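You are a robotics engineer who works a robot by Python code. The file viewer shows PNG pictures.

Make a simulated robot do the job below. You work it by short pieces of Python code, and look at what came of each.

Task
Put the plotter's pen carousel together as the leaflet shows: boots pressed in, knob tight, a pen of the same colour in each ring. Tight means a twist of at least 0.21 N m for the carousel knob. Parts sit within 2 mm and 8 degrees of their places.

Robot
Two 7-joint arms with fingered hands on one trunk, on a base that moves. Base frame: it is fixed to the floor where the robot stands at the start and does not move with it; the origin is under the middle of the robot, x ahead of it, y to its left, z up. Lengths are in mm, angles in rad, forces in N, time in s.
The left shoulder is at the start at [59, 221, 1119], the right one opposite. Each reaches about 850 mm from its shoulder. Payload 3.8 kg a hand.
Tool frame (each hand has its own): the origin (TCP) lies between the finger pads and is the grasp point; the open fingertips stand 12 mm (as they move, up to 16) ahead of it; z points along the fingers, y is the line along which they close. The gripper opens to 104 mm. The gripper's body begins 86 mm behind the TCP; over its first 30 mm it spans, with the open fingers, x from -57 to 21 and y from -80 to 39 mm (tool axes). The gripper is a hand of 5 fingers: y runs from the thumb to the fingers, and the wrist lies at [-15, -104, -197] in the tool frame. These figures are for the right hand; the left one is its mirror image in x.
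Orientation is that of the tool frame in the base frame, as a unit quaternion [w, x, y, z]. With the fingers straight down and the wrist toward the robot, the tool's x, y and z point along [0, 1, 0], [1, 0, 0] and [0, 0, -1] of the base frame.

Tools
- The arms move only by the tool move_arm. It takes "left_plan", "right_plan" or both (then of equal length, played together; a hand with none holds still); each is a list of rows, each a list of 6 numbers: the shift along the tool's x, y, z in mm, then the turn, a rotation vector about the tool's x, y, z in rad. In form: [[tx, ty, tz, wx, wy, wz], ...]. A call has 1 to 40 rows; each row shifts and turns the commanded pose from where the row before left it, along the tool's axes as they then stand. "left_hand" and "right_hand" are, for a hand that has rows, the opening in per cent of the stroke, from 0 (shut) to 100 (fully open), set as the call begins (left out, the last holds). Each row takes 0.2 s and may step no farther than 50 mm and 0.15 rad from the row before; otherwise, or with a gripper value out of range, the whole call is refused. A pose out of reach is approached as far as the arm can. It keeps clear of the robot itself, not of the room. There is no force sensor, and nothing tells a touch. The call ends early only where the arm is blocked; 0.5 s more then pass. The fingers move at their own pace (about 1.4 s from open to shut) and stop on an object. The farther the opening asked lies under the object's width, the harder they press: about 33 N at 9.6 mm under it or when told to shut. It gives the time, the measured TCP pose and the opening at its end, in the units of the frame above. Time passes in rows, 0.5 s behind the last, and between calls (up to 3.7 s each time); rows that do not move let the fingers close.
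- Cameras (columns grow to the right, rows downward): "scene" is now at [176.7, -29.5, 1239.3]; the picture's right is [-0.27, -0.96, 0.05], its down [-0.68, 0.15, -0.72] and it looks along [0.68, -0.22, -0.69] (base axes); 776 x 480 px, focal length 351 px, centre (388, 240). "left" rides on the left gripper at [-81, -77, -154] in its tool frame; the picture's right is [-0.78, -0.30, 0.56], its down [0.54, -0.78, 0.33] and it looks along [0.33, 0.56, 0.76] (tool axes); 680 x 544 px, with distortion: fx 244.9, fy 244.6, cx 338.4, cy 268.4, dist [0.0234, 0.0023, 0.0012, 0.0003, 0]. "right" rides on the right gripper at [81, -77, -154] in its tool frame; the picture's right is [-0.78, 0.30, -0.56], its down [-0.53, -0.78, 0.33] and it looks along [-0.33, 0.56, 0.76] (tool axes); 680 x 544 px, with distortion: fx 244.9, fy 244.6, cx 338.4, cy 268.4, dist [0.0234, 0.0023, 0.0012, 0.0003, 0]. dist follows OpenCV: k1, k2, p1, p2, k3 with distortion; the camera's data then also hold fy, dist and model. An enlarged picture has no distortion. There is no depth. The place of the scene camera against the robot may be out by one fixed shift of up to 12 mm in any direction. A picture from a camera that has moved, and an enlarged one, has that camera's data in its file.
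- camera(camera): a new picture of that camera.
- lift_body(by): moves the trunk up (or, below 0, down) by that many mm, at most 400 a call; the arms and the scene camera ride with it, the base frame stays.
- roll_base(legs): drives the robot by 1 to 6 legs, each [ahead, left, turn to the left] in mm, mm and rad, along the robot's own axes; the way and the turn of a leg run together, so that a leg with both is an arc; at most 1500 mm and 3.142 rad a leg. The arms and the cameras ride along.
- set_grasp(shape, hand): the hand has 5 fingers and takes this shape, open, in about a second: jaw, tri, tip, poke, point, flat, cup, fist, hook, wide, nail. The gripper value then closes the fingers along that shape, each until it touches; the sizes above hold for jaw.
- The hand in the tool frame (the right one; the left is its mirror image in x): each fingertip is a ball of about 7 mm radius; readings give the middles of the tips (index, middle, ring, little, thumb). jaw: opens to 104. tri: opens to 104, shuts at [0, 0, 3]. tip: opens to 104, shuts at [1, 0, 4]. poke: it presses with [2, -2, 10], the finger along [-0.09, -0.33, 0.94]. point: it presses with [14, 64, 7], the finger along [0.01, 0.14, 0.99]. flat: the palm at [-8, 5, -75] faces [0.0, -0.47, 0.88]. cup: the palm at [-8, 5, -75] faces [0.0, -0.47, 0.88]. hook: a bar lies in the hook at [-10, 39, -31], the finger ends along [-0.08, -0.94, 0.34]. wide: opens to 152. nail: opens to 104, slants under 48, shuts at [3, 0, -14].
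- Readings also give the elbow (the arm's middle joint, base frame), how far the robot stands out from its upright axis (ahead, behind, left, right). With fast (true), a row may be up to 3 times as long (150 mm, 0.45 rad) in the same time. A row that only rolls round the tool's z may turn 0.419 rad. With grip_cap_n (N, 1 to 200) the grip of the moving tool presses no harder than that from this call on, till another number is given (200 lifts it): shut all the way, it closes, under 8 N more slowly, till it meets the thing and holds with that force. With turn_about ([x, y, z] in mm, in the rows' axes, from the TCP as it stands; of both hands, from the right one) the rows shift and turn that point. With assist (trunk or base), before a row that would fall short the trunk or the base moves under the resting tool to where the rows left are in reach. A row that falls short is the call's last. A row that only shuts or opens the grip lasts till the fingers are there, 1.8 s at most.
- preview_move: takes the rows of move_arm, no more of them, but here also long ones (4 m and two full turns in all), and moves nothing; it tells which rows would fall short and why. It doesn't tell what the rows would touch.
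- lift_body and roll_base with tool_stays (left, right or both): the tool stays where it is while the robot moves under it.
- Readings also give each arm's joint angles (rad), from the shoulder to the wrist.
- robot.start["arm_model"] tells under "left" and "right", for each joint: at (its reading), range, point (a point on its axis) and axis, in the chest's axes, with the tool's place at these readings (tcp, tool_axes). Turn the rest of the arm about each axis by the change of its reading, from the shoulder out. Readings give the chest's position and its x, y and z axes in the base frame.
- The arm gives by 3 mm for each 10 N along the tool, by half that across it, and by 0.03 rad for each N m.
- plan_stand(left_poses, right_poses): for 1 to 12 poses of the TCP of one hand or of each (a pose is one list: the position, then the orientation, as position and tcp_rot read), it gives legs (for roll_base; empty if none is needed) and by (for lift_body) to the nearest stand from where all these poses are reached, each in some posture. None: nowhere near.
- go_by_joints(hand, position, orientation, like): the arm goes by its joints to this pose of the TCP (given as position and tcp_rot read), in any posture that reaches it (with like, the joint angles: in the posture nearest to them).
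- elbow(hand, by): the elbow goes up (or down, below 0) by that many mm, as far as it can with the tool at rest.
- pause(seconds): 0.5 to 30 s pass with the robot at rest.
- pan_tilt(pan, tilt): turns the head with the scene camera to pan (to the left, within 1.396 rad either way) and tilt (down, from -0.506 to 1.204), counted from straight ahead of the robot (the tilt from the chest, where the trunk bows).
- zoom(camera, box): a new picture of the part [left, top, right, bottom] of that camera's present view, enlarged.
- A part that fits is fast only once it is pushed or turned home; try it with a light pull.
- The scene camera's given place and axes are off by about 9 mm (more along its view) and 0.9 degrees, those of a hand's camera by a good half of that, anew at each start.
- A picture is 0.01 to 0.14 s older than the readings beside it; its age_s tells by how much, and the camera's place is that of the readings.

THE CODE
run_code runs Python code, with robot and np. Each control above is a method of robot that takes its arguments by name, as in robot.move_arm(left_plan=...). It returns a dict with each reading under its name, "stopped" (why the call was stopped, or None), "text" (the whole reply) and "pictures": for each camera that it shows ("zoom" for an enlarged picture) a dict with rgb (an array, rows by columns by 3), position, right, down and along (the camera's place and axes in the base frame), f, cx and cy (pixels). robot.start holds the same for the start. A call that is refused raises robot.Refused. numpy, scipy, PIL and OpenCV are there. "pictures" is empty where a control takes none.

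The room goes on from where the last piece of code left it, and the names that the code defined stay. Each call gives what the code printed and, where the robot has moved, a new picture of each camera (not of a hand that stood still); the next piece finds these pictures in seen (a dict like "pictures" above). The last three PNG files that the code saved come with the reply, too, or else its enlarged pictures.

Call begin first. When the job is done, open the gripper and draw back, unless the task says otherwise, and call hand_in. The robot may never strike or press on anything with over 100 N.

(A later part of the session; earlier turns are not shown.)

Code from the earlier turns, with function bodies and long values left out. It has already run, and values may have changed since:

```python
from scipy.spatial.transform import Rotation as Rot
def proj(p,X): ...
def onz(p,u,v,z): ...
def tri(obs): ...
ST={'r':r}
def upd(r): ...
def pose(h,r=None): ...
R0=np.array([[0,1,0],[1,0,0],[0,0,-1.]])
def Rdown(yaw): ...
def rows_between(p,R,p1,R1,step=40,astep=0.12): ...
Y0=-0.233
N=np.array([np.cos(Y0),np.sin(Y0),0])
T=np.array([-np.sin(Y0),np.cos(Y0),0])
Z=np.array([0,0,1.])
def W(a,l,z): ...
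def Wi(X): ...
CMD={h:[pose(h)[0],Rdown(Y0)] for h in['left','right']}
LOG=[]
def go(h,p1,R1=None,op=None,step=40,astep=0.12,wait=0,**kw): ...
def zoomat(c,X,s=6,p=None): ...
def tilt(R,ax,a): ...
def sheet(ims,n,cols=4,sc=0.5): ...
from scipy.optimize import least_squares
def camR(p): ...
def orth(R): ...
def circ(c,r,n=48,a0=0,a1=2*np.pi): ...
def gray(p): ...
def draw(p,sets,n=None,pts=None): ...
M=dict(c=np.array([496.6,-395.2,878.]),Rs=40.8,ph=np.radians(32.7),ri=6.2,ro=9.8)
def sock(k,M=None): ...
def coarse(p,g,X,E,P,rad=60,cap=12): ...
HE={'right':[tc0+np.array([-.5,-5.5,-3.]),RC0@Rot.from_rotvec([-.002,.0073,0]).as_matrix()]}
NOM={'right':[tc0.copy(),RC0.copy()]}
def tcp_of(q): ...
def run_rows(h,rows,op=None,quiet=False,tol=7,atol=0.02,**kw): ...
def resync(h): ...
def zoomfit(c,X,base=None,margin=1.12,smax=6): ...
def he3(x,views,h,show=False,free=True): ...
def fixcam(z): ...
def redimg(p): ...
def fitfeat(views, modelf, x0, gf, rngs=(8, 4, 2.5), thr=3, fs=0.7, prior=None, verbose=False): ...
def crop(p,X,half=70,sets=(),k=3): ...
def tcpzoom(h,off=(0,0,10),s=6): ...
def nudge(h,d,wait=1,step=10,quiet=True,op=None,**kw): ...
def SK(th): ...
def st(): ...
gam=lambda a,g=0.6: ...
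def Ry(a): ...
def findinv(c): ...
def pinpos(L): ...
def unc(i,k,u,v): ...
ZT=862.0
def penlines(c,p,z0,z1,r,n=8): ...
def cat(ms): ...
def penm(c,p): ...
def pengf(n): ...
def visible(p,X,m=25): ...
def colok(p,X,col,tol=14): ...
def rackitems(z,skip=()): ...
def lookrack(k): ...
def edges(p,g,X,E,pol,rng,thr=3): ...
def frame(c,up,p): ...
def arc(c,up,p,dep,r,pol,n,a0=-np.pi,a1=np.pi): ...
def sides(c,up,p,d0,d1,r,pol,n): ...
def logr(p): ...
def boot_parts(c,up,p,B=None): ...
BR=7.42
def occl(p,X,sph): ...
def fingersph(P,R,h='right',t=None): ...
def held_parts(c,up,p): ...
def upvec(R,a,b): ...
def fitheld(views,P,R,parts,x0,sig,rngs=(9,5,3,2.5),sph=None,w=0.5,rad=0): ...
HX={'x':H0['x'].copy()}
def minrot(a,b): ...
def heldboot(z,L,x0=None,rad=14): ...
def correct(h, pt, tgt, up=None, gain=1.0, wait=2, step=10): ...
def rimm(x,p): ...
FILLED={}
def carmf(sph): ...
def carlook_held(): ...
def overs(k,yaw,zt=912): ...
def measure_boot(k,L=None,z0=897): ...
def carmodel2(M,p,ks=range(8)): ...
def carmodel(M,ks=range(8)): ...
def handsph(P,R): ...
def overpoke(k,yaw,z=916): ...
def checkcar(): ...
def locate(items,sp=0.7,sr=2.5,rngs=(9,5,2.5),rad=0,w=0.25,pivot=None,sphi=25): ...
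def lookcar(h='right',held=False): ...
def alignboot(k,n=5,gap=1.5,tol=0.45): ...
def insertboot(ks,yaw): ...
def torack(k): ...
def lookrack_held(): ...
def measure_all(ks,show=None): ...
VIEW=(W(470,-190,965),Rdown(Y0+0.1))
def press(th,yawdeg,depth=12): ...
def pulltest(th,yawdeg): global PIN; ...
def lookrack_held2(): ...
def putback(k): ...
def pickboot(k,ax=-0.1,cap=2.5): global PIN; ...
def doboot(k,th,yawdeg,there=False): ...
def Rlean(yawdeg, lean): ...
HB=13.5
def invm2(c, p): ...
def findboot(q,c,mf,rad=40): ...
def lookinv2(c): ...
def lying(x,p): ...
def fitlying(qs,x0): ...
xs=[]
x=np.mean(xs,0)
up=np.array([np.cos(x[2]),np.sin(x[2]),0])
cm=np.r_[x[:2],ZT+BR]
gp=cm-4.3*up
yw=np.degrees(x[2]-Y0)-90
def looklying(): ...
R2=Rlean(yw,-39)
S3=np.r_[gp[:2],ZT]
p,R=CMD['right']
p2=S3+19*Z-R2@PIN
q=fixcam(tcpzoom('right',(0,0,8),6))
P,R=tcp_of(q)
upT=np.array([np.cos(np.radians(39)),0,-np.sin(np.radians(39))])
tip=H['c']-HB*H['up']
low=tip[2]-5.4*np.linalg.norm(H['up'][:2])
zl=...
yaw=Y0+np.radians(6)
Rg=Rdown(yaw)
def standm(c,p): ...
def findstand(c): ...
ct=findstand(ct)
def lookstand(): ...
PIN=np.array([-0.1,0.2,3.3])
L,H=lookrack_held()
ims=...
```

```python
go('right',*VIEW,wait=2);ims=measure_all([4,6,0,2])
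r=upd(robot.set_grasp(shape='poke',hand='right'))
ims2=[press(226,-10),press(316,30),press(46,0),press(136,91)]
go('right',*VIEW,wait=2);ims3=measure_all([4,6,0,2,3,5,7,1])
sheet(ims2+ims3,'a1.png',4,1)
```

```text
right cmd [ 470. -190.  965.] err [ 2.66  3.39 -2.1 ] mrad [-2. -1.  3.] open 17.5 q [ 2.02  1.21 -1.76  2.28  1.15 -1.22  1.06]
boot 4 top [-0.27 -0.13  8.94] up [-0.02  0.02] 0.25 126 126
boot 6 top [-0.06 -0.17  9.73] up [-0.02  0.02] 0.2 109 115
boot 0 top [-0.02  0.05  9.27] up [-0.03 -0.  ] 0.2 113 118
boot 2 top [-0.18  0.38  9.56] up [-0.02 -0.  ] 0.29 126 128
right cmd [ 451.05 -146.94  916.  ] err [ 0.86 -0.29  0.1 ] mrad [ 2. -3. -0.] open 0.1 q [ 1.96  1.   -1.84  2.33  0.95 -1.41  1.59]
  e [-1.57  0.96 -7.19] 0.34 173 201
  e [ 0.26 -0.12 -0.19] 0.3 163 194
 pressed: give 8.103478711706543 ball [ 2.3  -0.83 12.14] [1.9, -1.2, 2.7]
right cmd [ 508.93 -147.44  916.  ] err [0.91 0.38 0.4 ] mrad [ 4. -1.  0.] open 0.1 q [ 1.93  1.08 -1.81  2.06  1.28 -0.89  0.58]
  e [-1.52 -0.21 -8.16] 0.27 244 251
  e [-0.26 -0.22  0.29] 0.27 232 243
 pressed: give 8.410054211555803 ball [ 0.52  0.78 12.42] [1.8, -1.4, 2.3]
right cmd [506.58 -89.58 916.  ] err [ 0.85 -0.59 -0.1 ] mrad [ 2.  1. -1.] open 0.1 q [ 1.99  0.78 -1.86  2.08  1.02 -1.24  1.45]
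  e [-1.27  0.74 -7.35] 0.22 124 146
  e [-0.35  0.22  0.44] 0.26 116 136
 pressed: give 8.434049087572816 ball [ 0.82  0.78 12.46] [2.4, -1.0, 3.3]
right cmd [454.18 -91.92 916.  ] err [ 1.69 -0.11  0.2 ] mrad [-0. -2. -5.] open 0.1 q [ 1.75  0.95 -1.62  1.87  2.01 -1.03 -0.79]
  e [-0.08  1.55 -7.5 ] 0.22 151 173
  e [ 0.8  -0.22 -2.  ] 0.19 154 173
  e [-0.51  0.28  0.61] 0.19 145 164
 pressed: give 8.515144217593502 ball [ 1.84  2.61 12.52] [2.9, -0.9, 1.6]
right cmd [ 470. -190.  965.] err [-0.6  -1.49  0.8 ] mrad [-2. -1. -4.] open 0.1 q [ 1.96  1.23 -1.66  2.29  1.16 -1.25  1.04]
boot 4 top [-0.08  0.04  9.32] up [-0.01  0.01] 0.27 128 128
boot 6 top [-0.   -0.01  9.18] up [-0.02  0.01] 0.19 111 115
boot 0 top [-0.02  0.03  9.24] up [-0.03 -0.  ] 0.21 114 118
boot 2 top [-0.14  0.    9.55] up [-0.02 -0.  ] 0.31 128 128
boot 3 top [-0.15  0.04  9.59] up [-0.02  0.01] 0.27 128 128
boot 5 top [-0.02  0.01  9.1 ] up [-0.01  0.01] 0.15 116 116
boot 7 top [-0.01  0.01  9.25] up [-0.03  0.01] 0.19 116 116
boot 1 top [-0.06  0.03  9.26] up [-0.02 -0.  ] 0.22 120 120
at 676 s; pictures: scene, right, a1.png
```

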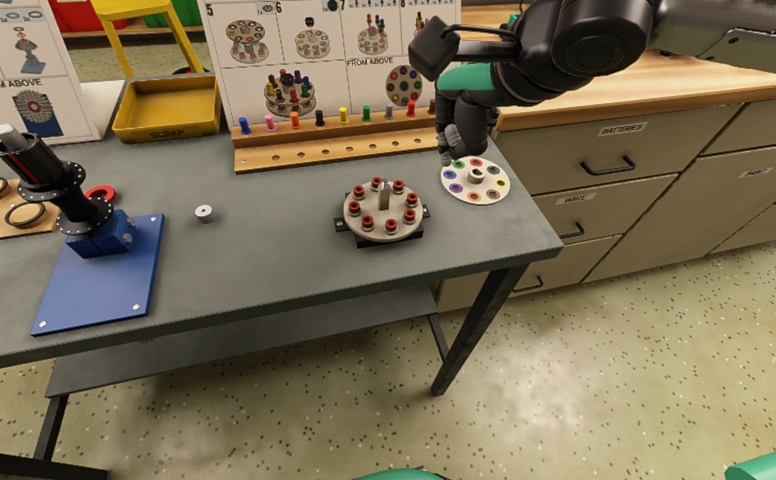

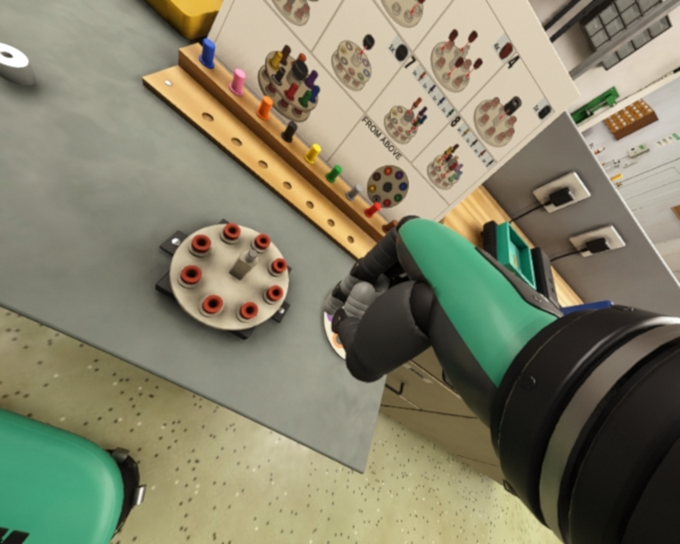

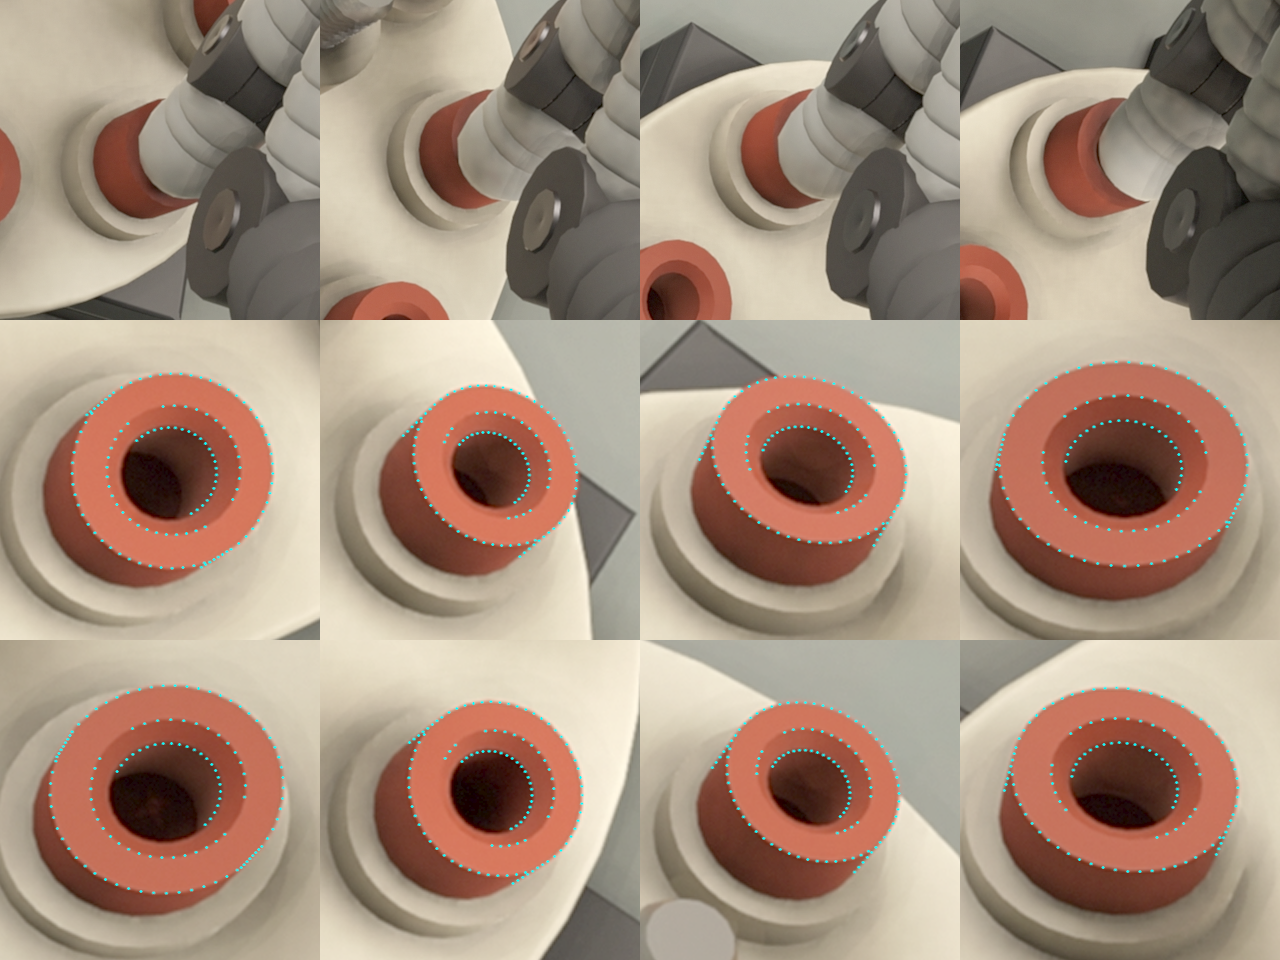

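```python
r=upd(robot.set_grasp(shape='tip',hand='right'))
run_rows('right',[[0.]*6]*7,op=18,quiet=True,grip_cap_n=10)
ims=pulltest(226,6)+pulltest(316,-4)+pulltest(46,6)+pulltest(136,96)
go('right',*VIEW,wait=2);ims3=measure_all([4,6,0,2]);print(np.degrees(M['ph']))
sheet([ims[i] for i in(0,2,4,6,1,3,5,7)],'a1.png',4,1.25)
```

```text
right cmd [ 453.8  -145.81  914.  ] err [0.12 0.49 1.1 ] mrad [-2. -1. -1.] open 22.3 q [ 1.95  1.11 -1.79  2.35  0.99 -1.23  1.26]
pull 226 (boot top, pin, meas-cmd, inl): [(np.float64(9.1), np.float64(5.3), np.float64(1.1), 87), (np.float64(9.9), np.float64(7.5), np.float64(-1.2), 76)]
right cmd [ 510.41 -144.68  914.  ] err [ 3.   -1.83  1.7 ] mrad [-0. -0.  2.] open 14.5 q [ 1.92  0.94 -1.79  2.12  0.99 -1.28  1.37]
pull 316 (boot top, pin, meas-cmd, inl): [(np.float64(9.4), np.float64(5.5), np.float64(1.2), 86), (np.float64(11.2), np.float64(7.8), np.float64(-0.2), 82)]
right cmd [509.77 -88.65 914.  ] err [-0.58 -0.69  0.7 ] mrad [0. 0. 1.] open 18.6 q [ 1.92  0.82 -1.78  2.08  1.01 -1.22  1.3 ]
pull 46 (boot top, pin, meas-cmd, inl): [(np.float64(9.7), np.float64(5.3), np.float64(-1.4), 76), (np.float64(9.4), np.float64(9.5), np.float64(0.3), 13)]
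right cmd [452.75 -89.22 914.  ] err [ 0.54 -3.21  2.2 ] mrad [-0. -4. -2.] open 18.6 q [ 1.73  0.93 -1.57  1.85  2.03 -1.11 -0.86]
pull 136 (boot top, pin, meas-cmd, inl): [(np.float64(9.4), np.float64(5.6), np.float64(1.3), 66), (np.float64(10.0), np.float64(7.1), np.float64(0.9), 60)]
right cmd [ 470. -190.  965.] err [ 0.53 -1.94  1.8 ] mrad [ 3. -0.  1.] open 17.4 q [ 1.97  1.23 -1.66  2.28  1.17 -1.25  1.03]
boot 4 top [-0.1   0.03  9.31] up [-0.01  0.01] 0.24 128 128
boot 6 top [-0.  -0.   9.1] up [-0.02  0.01] 0.15 111 115
boot 0 top [-0.02 -0.02  9.16] up [-0.03 -0.  ] 0.2 114 118
boot 2 top [-0.14 -0.    9.45] up [-0.02 -0.  ] 0.33 128 128
32.768192263602394
at 734 s; pictures: scene, right, a1.png
```

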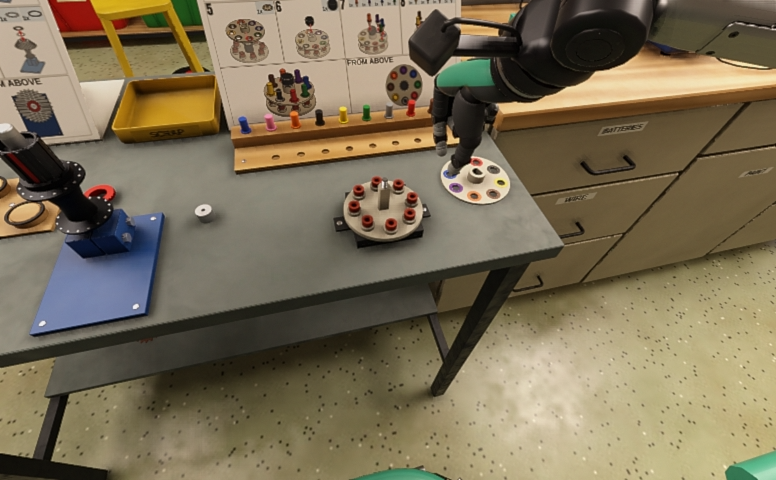

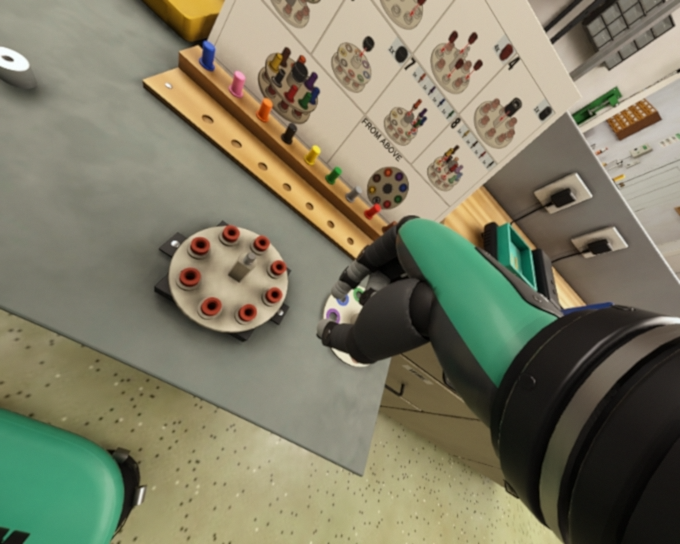

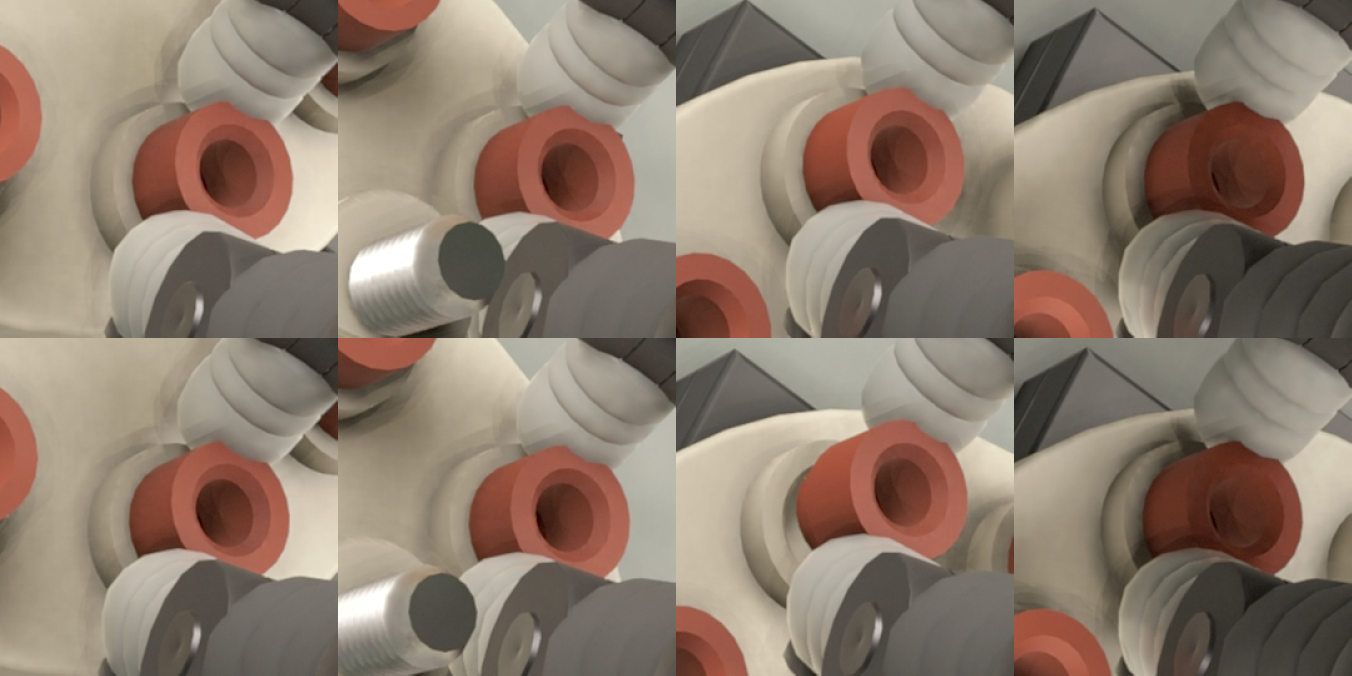

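```python
def pulltest2(th,yawdeg,cap=1.5,steps=(0.8,0.8,0.8,0.8)):
    global PIN
    k=SK(th);overs(k,Y0+np.radians(yawdeg),914);PIN=np.array([-0.2,0.4,3.3])
    zsave=FILLED[k];FILLED[k]=None
    L=lookcar();nudge('right',sock(k)+11*Z-pinpos(L),wait=2,step=5)
    for i in range(6):
        L=lookcar();e=sock(k)+5.5*Z-pinpos(L)
        if np.linalg.norm(e[:2])<0.5 and abs(e[2])<0.8: break
        nudge('right',e*[.7,.7,1],wait=2,step=5)
    run_rows('right',[[0.]*6],op=0,grip_cap_n=cap,quiet=True);run_rows('right',[[0.]*6]*4,quiet=True)
    ims=[];tot=0
    for dz in (0,)+tuple(steps):
        if dz: nudge('right',[0,0,dz],wait=2);tot+=dz
        L=lookcar(held=True);z=tcpzoom('right',(0,0,8),6)
        print('  up',round(tot,1),'pin',pinpos(L)-sock(k),'meas z',pose('right')[0][2],'car med',L['med'].round(2),L['dx']);ims.append(gam(z['rgb'][130:400,190:460]))
    nudge('right',[0,0,-tot],step=2,wait=1)
    run_rows('right',[[0.]*6]*5,op=18,quiet=True)
    nudge('right',[0,0,14],step=5,wait=0);go('right',np.r_[CMD['right'][0][:2],958],step=20,quiet=True);FILLED[k]=zsave
    return ims
a_=pulltest2(46,6)
go('right',np.r_[CMD['right'][0][:2],970],quiet=True)
r=upd(robot.set_grasp(shape='poke',hand='right'));ip=press(46,80,13)
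go('right',np.r_[CMD['right'][0][:2],970],quiet=True)
r=upd(robot.set_grasp(shape='tip',hand='right'));run_rows('right',[[0.]*6]*7,op=18,quiet=True,grip_cap_n=10)
b_=pulltest2(46,6)
sheet(a_+b_,'a1.png',5,1)
```

```text
right cmd [509.27 -88.16 914.  ] err [ 2.26 -0.22  0.4 ] mrad [ 2.  1. -3.] open 17.4 q [ 1.87  0.82 -1.73  2.08  1.   -1.24  1.29]
  up 0 pin [ 0.76 -0.17  5.39] meas z 897.1 car med 0.26 [ 0.57  0.24 -0.38  1.19 -0.89  0.89  2.98]
  up 0.8 pin [ 1.   -0.33  5.88] meas z 897.9 car med 0.23 [ 0.21  0.29 -0.24  1.16 -0.21  0.43  1.35]
  up 1.6 pin [ 1.28 -0.46  6.31] meas z 897.1 car med 0.26 [ 0.06  0.09  0.17  0.3  -0.08  0.13 -0.26]
  up 2.4 pin [ 0.71 -0.75  7.67] meas z 899.1 car med 0.23 [ 0.28 -0.04 -0.03  0.33 -0.41  0.35  2.3 ]
  up 3.2 pin [ 0.92 -0.66  8.66] meas z 901.2 car med 0.29 [ 0.38 -0.25 -0.47  0.7  -0.55  0.43 -0.52]
right cmd [510.26 -90.76 916.  ] err [ 1.73 -1.31  2.1 ] mrad [-3. -4. -3.] open 0.2 q [ 1.7   0.86 -1.52  1.72  1.9  -1.04 -0.64]
  e [-1.76  0.56 -9.52] 0.24 257 278
  e [-0.89  0.52 -1.09] 0.23 236 264
  e [ 0.53 -0.29 -0.61] 0.24 237 262
 pressed: give 8.875960644965971 ball [ 0.33  1.76 11.88] [2.9, -1.7, 2.1]
right cmd [509.33 -88.22 914.  ] err [ 0.93  0.88 -1.3 ] mrad [ 2.  1. -1.] open 18.9 q [ 1.89  0.82 -1.74  2.09  1.   -1.24  1.3 ]
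  up 0 pin [ 0.42 -0.51  5.43] meas z 897.0 car med 0.22 [-0.43  0.12 -0.07  0.63  0.87 -0.61  5.27]
  up 0.8 pin [0.43 0.07 6.81] meas z 899.2 car med 0.4 [ 0.36  0.26 -0.57  0.64  0.44  0.68 -4.01]
  up 1.6 pin [0.32 0.04 7.16] meas z 898.8 car med 0.53 [ 0.47  0.39 -0.34  0.08  0.1   0.93 -6.4 ]
  up 2.4 pin [0.3  0.05 7.42] meas z 898.6 car med 0.61 [ 0.28  0.63 -0.55  1.05  0.32  0.62  8.32]
  up 3.2 pin [0.51 0.02 8.21] meas z 900.7 car med 0.68 [ 0.17  0.57 -0.49  1.55  0.45  0.58 -5.34]
at 783 s; pictures: scene, right, a1.png
```

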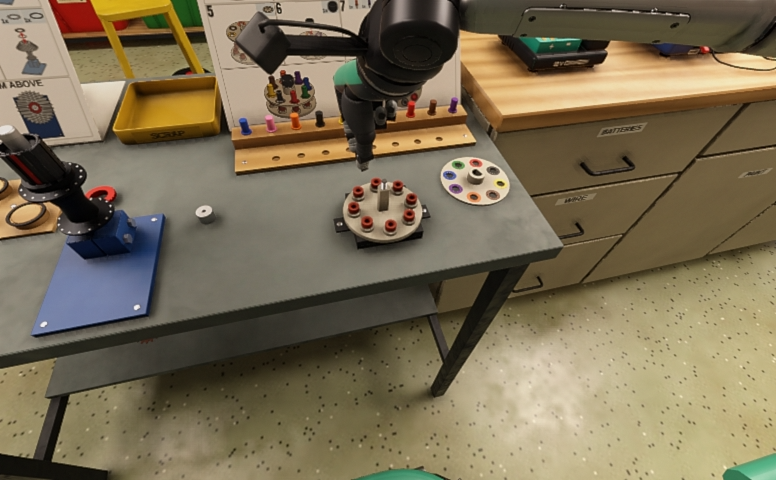

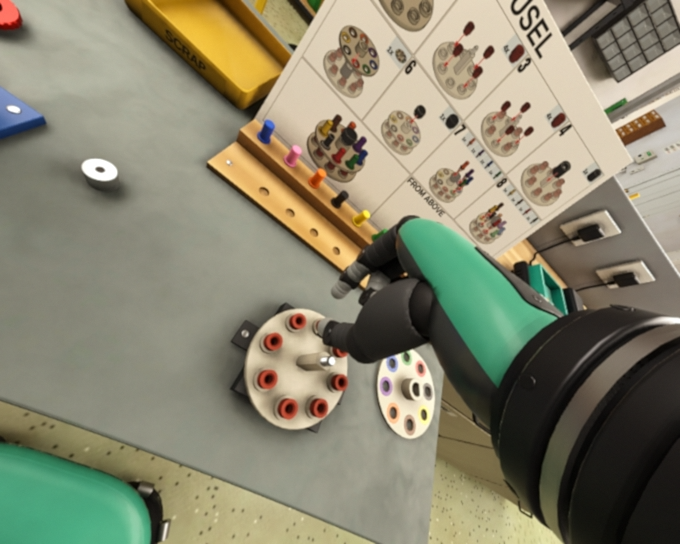

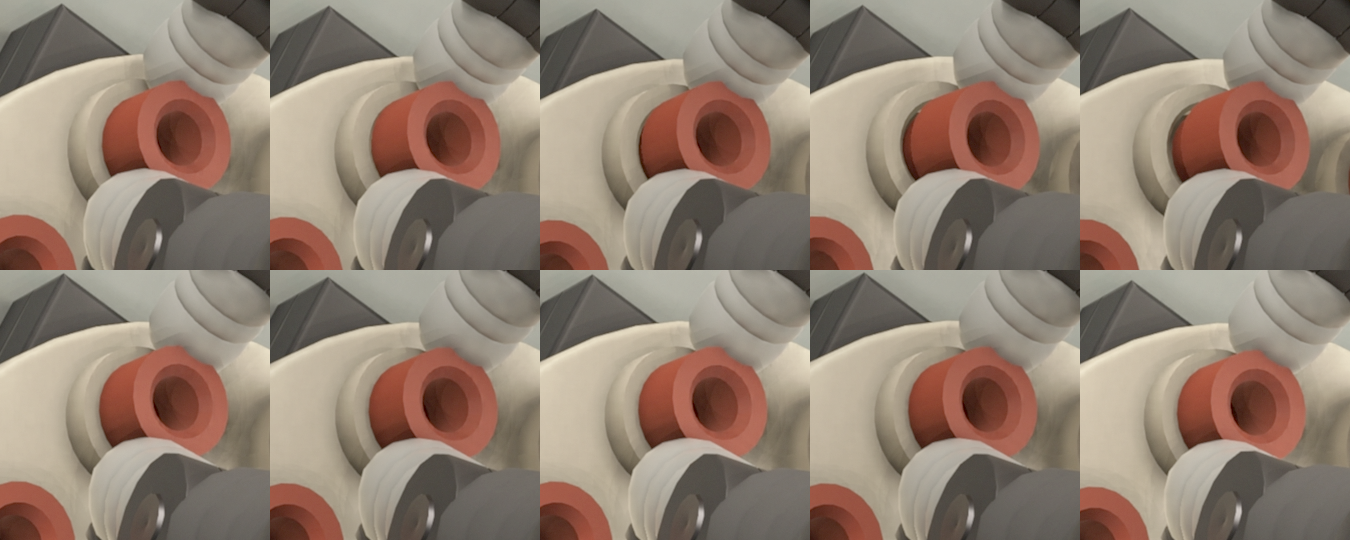

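```python
go('right',W(480,-200,1000),Rdown(Y0),quiet=True);go('right',W(500,-330,1030),Rdown(Y0+0.2),wait=1)
r=upd(robot.set_grasp(shape='tip',hand='left'))
resync('left');CMD['left'][1]=Rdown(Y0)
run_rows('left',[[0.]*6]*5,op=45,quiet=True)
def carmodel_full(p,sph=()):
    X,E,P=carmf(list(sph))(p);return X,E,P
def fullitems(zc,sph):
    cs=[np.r_[sock(k)[:2],897.15] for k in range(8)]
    def mk(i):
        def mf(p):
            X,E,Pp=cat([boot_parts(c,Z,p)[i][0] for c in cs]);ok=occl(p,X,sph);return X[ok],E[ok],Pp[ok]
        return mf
    return [(zc,mk(0),redimg),(zc,mk(1),lambda p:logr(p)*3),(zc,carmf(list(sph)),gray)]
MIR=np.diag([-1.,1,1])
LV=[]
lviews=[(W(430,40,1010),Rdown(Y0-0.3)),(W(470,-40,990),Rdown(Y0-0.3)),(W(480,-60,980),Rdown(Y0-1.0)),(W(520,-30,1000),Rdown(Y0-1.4)),(W(480,-50,990),Rdown(Y0+0.2)),
  (W(480,-50,990),tilt(Rdown(Y0-0.5),T,-0.3)),(W(480,-60,990),tilt(Rdown(Y0-0.5),N,-0.3)),(W(450,-20,1040),Rdown(Y0-0.7))]
go('left',W(400,120,1080),Rdown(Y0-0.3),quiet=True)
for p_,R_ in lviews:
    go('left',p_,R_,wait=3);z=zoomfit('left',circ(M['c'],53,16)[0],None,1.2);LV.append(z)
sheet([z['rgb'] for z in LV],'a1.png')
```

```text
right cmd [ 500. -330. 1030.] err [0.18 0.59 1.1 ] mrad [-1. -4.  2.] open 17.0 q [ 1.98  1.46 -1.5   1.99  1.5  -1.23  0.37]
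left cmd [ 430.   40. 1010.] err [-0.04  7.05 -1.  ] mrad [0. 0. 0.] open 44.1 q [ 1.75  0.79 -1.3   2.27  1.17 -1.52  1.15]
Traceback (most recent call last):
  File "code84", line 20, in <module>
    go('left',p_,R_,wait=3);z=zoomfit('left',circ(M['c'],53,16)[0],None,1.2);LV.append(z)
    ~~^^^^^^^^^^^^^^^^^^^^^
  File "code7", line 31, in go
    r=run_rows(h,rows[:40],op,**kw); rows=rows[40:]
  File "code19", line 16, in run_rows
    raise Short(str((Wi(p1),e,ea,r['stopped'])))
Short: (array([ 430.,   40., 1010.]), array([ 1.58,  6.87, -1.  ]), array([0., 0., 0.]), None)
at 792 s; pictures: scene, right, left
```

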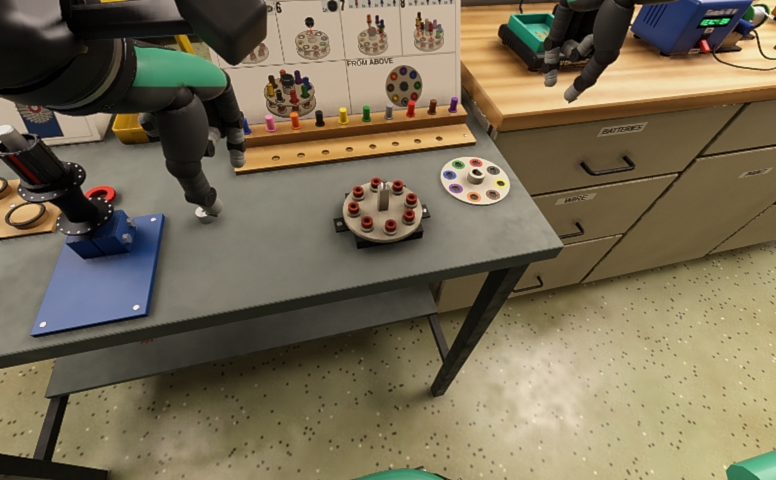

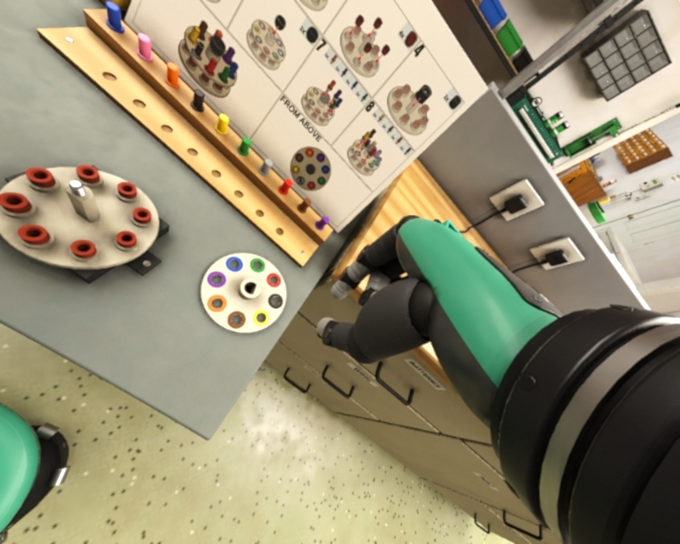

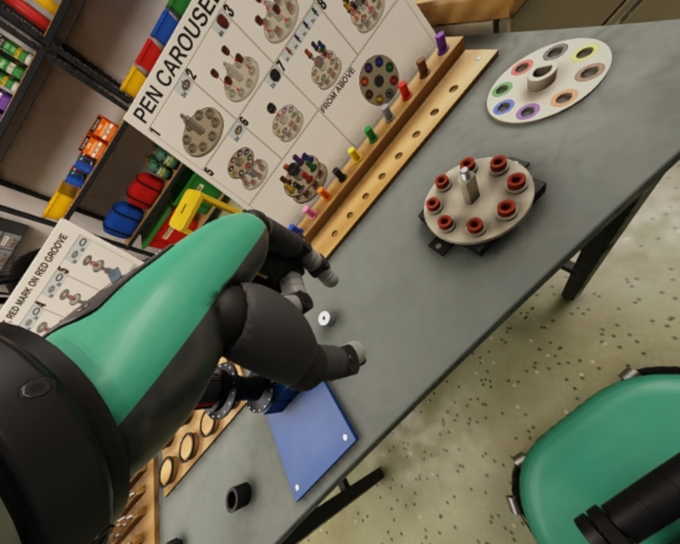

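```python
print(LOG[-2][3]-LOG[-2][1],ST['r']['left_elbow']);upd(robot.pause(seconds=1));print(pose('left')[0]-CMD['left'][0])
CMD['left'][0]=pose('left')[0]
for p_,R_ in lviews:
    go('left',p_,R_,wait=3,tol=10);z=zoomfit('left',circ(M['c'],53,16)[0],None,1.2);LV.append(z)
sheet([z['rgb'] for z in LV],'a1.png')
```

```text
[ 1.8  6.1 -0.6] [414.1, 160.5, 1133.3]
[ 1.58  6.87 -1.2 ]
left cmd [ 430.   40. 1010.] err [ 0.26 -1.62  1.6 ] mrad [ 1. -2.  0.] open 44.1 q [ 1.76  0.76 -1.3   2.25  1.16 -1.54  1.16]
left cmd [470. -40. 990.] err [-2.06 -4.15  3.7 ] mrad [ 1. -2.  0.] open 44.1 q [ 1.77  0.45 -1.39  1.98  1.07 -1.51  1.2 ]
left cmd [480. -60. 980.] err [ 0.   -3.79  2.6 ] mrad [2. 2. 2.] open 44.1 q [ 1.67  0.49 -1.33  1.82  1.36 -1.18  0.34]
left cmd [ 520.  -30. 1000.] err [ 1.39 -2.9   1.8 ] mrad [4. 4. 0.] open 44.1 q [ 1.64  0.46 -1.21  1.52  1.69 -1.28 -0.37]
left cmd [480. -50. 990.] err [ 2.78 -2.55  1.6 ] mrad [-3. -3.  5.] open 44.1 q [ 1.81  0.26 -1.44  1.81  1.02 -1.79  1.66]
left cmd [480. -50. 990.] err [ 1.04 -3.89  1.3 ] mrad [0. 2. 2.] open 44.1 q [ 1.82  0.51 -1.54  2.12  0.78 -1.32  1.17]
left cmd [480. -60. 990.] err [ 3.09 -3.37  2.5 ] mrad [ 1. -2.  7.] open 44.1 q [ 1.69  0.63 -1.4   2.02  1.08 -1.06  1.09]
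left cmd [ 450.  -20. 1040.] err [ 1.46 -2.36  1.4 ] mrad [2. 1. 3.] open 44.2 q [ 1.9   0.63 -1.37  2.02  1.39 -1.29  0.74]
at 808 s; pictures: scene, left, a1.png
```

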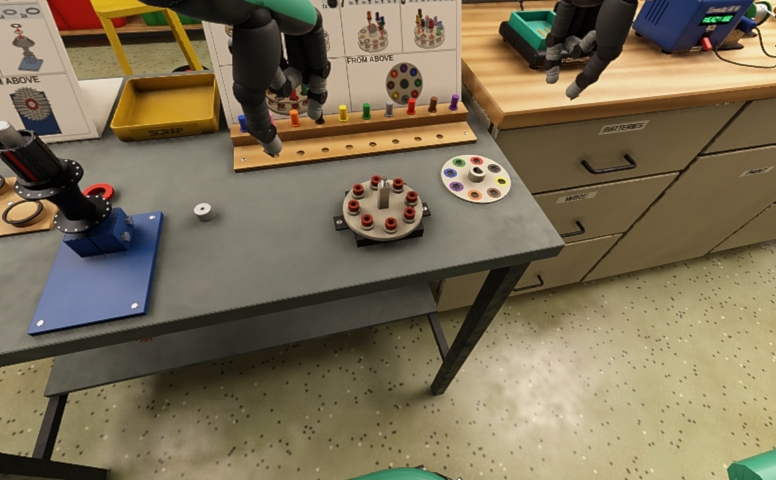

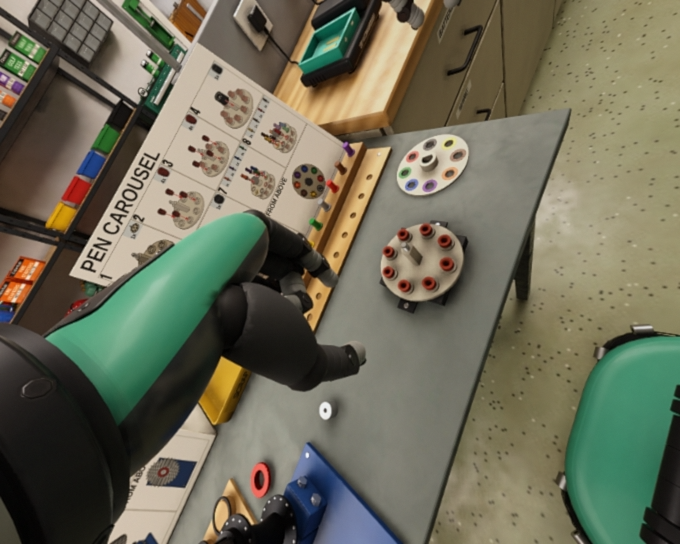

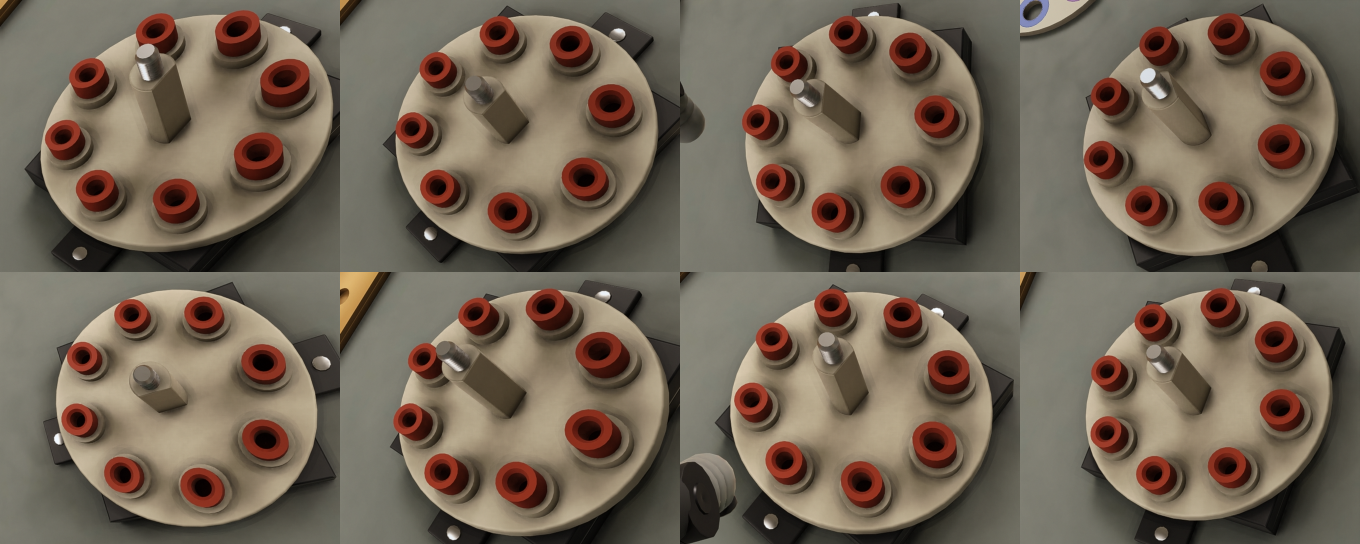

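```python
NOM['left']=[np.mean([z['meas'][1].T@(z['position']-z['meas'][0]) for z in LV],0),orth(np.mean([z['meas'][1].T@camR(z) for z in LV],0))]
HE['left']=[NOM['left'][0].copy(),NOM['left'][1].copy()]
postsph=lambda:[(M['c']+dz*Z,8.5 if dz<33 else 4) for dz in range(0,47,4)]
for it in range(2):
    LQ=[]
    for z in LV:
        L=locate(fullitems(z,postsph()),sp=5,sr=10,rad=50,rngs=(10,6,3,2.5),w=0.2);q=L['qs'][0];q['raw']=z;LQ.append(q)
        if it: print(L['med'].round(2),L['inl'],L['n'])
    s=least_squares(he3,np.zeros(13),args=(LQ,'left',False,False),loss='soft_l1',f_scale=2)
    HE['left']=[NOM['left'][0]+s.x[7:10],NOM['left'][1]@Rot.from_rotvec(s.x[10:13]/1000).as_matrix()]
he3(s.x,LQ,'left',True,False);print(s.x[7:],HE['left'][0])
CMD['left'][0]=CMD['left'][0]+[0.3,-2.5,1.8]
go('left',W(400,100,1080),Rdown(Y0-0.3),quiet=True);go('left',W(420,400,1080),Rdown(Y0-0.3),quiet=True);go('left',W(440,440,990),Rdown(Y0-0.2),wait=3)
SPC=W(442,374,880);KNB=W(464,536,875)
zs1=zoomat('left',SPC,5);zk1=zoomat('left',KNB,5)
r=upd(robot.pan_tilt(pan=0.55,tilt=0.75))
```

```text
0.24 1028 1085
0.21 1061 1097
0.22 1023 1065
0.25 1004 1058
0.22 1083 1118
0.26 1018 1085
0.23 1041 1086
0.21 1034 1074
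0 [ 0.28  0.03 -0.2 ] [ 0.15 -0.88 -0.84]
1 [ 0.28 -0.25  0.1 ] [-0.25 -0.3  -0.79]
2 [ 0.31  0.35 -0.34] [-0.63 -0.56  0.19]
3 [ 0.41 -0.94  0.65] [1.62 1.36 1.22]
4 [-1.   -0.78  0.91] [-1.7   0.76  2.01]
5 [ 0.36 -0.86 -0.28] [1.99 0.71 1.49]
6 [-1.11 -0.1  -0.61] [-0.27 -2.03  1.23]
7 [0.38 0.72 0.  ] [-0.23  0.3   0.72]
[ 4.2   2.58  8.    3.51 -6.13 10.77] [ -76.67  -75.11 -145.71]
left cmd [440. 440. 990.] err [-4.05 -1.59  2.4 ] mrad [4. 0. 1.] open 44.2 q [ 1.74  1.81 -1.37  2.01  1.65 -1.1   0.01]
at 814 s; pictures: scene, left, 1555_zoom.png, 1557_zoom.png
```

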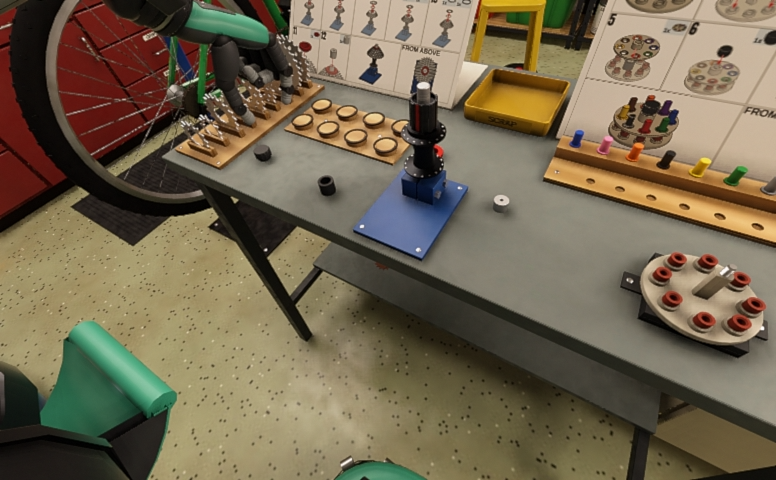

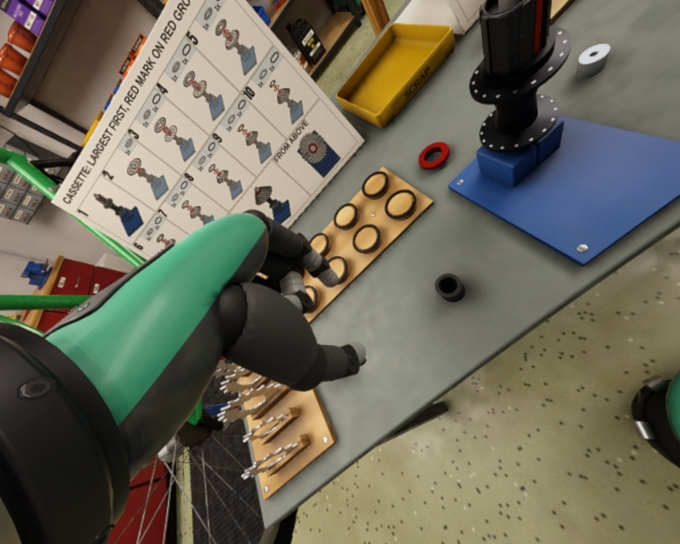

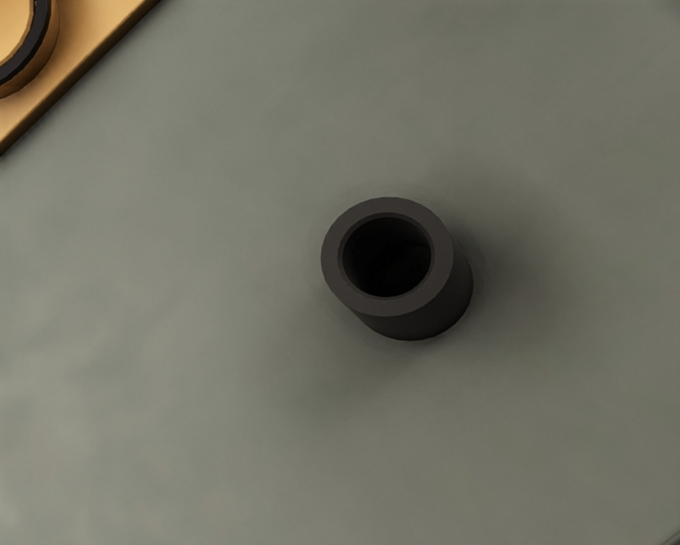

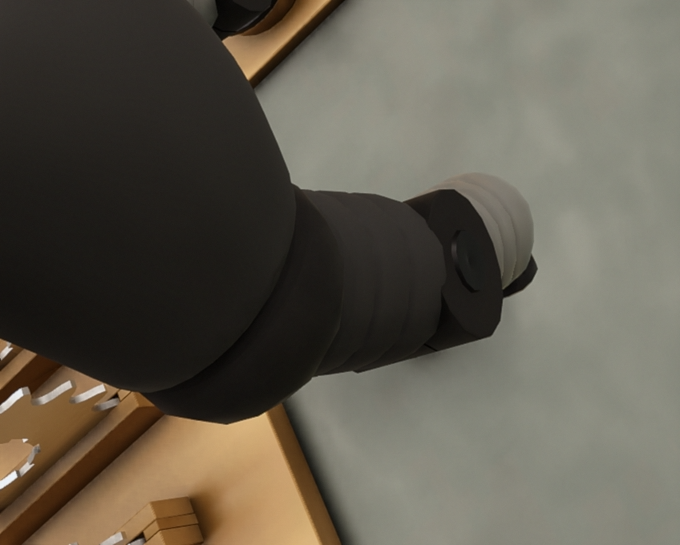

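```python
SV=[fixcam(zs1)];KV=[]
for p_,yw in((W(450,390,950),-0.7),(W(470,400,950),0.3)):
    go('left',p_,Rdown(Y0+yw),wait=3);SV.append(fixcam(zoomat('left',SPC,6)))
for p_,yw in((W(450,520,975),0.0),(W(470,525,965),-0.8)):
    go('left',p_,Rdown(Y0+yw),wait=3);KV.append(fixcam(zoomat('left',KNB,6)))
zk=zoomat('scene',KNB,6)
sheet([gam(p['rgb']) for p in SV+KV]+[gam(zk['rgb'][:,48:728])],'a1.png',3,0.66)
```

```text
left cmd [450. 390. 950.] err [-1.49 -0.62 -0.1 ] mrad [ 0.  6. -1.] open 44.2 q [ 1.68  1.68 -1.44  1.91  1.92 -1.07 -0.54]
left cmd [470. 400. 950.] err [-2.03 -2.09 -0.7 ] mrad [ 0. -0.  5.] open 44.2 q [ 1.59  1.65 -1.35  2.15  1.13 -1.19  0.89]
left cmd [450. 520. 975.] err [-3.61  0.02  0.3 ] mrad [0. 3. 2.] open 44.2 q [ 1.6   1.81 -1.31  1.82  1.62 -1.04  0.02]
left cmd [470. 525. 965.] err [-3.52 -0.83  0.8 ] mrad [-2. -1.  3.] open 44.2 q [ 1.6   1.54 -1.31  1.33  2.09 -1.35 -1.04]
at 822 s; pictures: scene, left, a1.png
```

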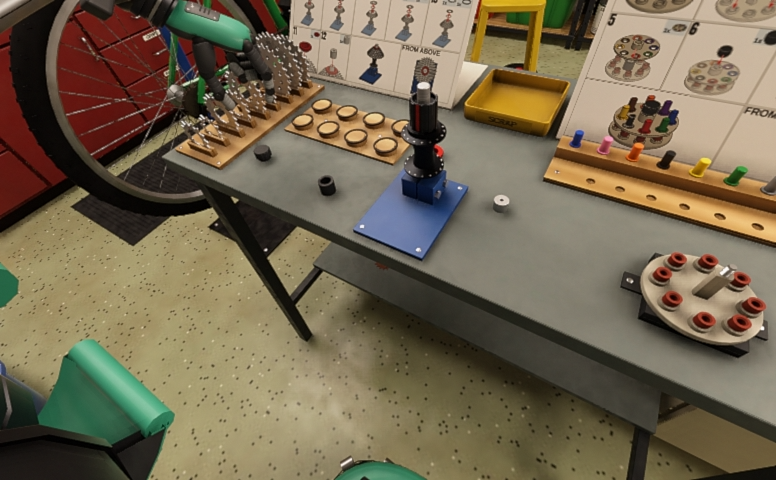

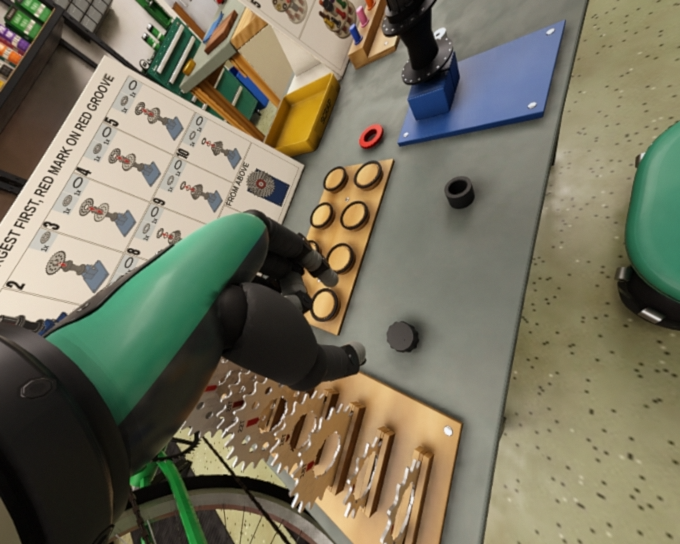

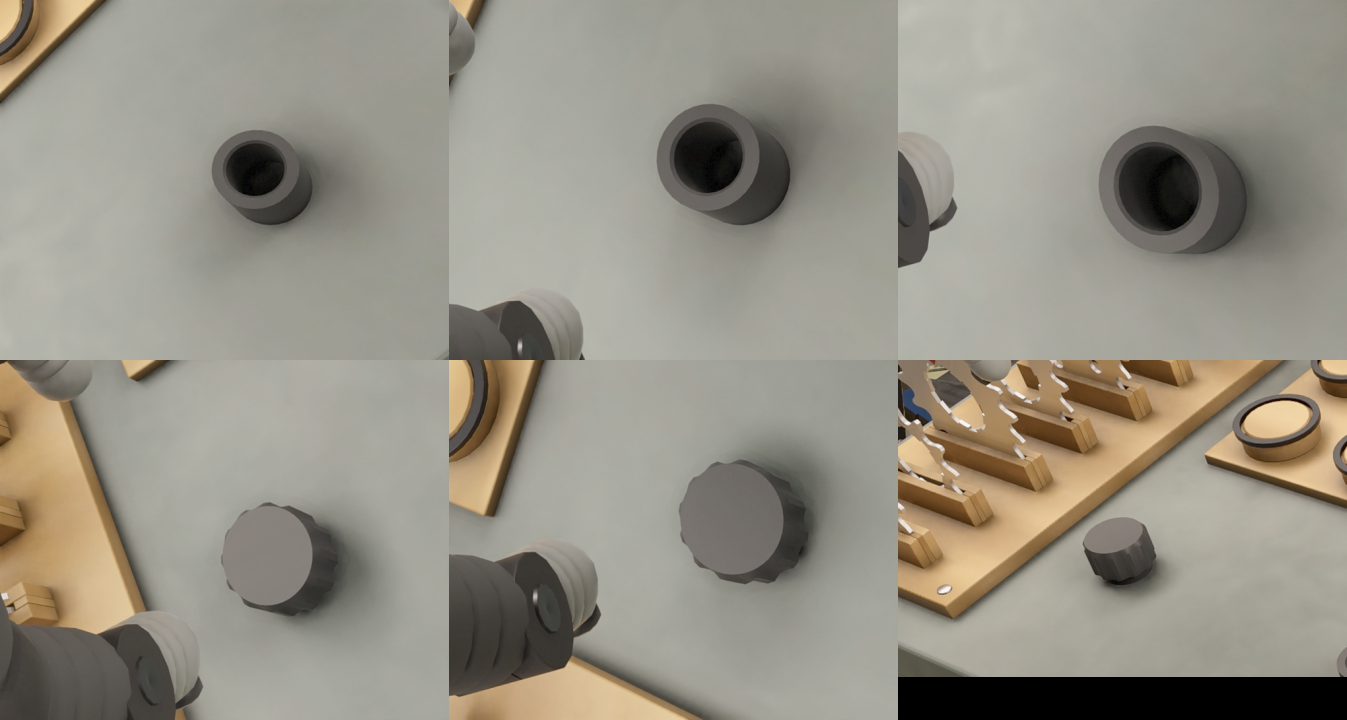

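```python
def sh2(ps,cols,sc,pts):
    return [(p,(u-(i%cols)*round(680*sc))/sc,(v-(i//cols)*round(545*sc))/sc) for (i,p),(u,v) in zip(ps,pts)]
X,e=tri(sh2(list(enumerate(SV)),3,.66,[(255,169),(708,157),(1159,189)]));print('spacer top',Wi(X),e)
def logg(p):
    if '_lg' not in p: p['_lg']=100*np.log(gray(p)+8)
    return p['_lg']
def spm(x,p):
    c=x[:3]
    return cat([arc(c,Z,p,0,x[3],1,30,-1.5,1.5),arc(c,Z,p,0,x[3],-1,24,np.pi-1.3,np.pi+1.3),arc(c,Z,p,c[2]-ZT,x[3],1,24,np.pi-1.4,np.pi+1.4),arc(c,Z,p,0.8,x[4],1,24,-1.3,1.3),arc(c,Z,p,0,x[5],1,30,np.pi-2,np.pi+2)])
x,md,n,O=fitfeat(SV,spm,[*X,12.5,8.3,9.1],logg,rngs=(10,6,3,2.5),thr=1.5);print(Wi(x[:3]),x[3:],md,n);SPX=x
Xk,e=tri(sh2([(3,KV[0]),(4,KV[1])],3,.66,[(268,557),(732,518)]));print('knob top',Wi(Xk),e)
def knm(x,p): return arc(x[:3],Z,p,0,x[3],-1,40,np.pi-1.6,np.pi+1.6)
def knm2(x,p): return cat([knm(x,p),arc(x[:3],Z,p,0,x[3],0,20,-1.2,1.2)])
xk,md,n,O=fitfeat(KV,knm2,[*Xk,14],logg,rngs=(8,4,2.5),thr=1.5);print(Wi(xk[:3]),xk[3:],md,n);KNX=xk
sheet([gam(crop(p,x[:3]-8*Z,110,[spm(x,p)[0]],2)) for p in SV]+[gam(crop(p,xk[:3]-6*Z,110,[knm2(xk,p)[0],circ(xk[:3]-2*Z,16,30)[0]],2)) for p in KV]+[gam(crop(zk,onz(zk,388-48+48,290,872),110,[],2))],'a1.png',3,1)
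pl=fixcam(dict(seen['left'],cam='left'))
for nm,u,v,z in(('board corner',461,420,872),('board edge',360,373,872),('sprocket slot1',425,451,885),('slot3',360,404,885),('ring board corner',338,333,870),('table edge',490,520,862)):
    print(nm,Wi(onz(pl,u,v,z)))
```

```text
spacer top [439.19 368.82 882.28] [0.49 0.94 0.45]
[439.65 369.42 882.34] [12.54  8.43  8.33] 0.5499217504055778 301
knob top [452.57 526.83 881.88] [0.3 0.3]
[452.35 526.9  882.7 ] [12.91] 0.2271750323641823 81
board corner [391.15 571.89 872.  ]
board edge [485.86 576.01 872.  ]
sprocket slot1 [407.77 601.58 885.  ]
slot3 [469.7 597.8 885. ]
ring board corner [529.25 547.87 870.  ]
table edge [364.23 623.84 862.  ]
at 822 s; pictures: a1.png
```

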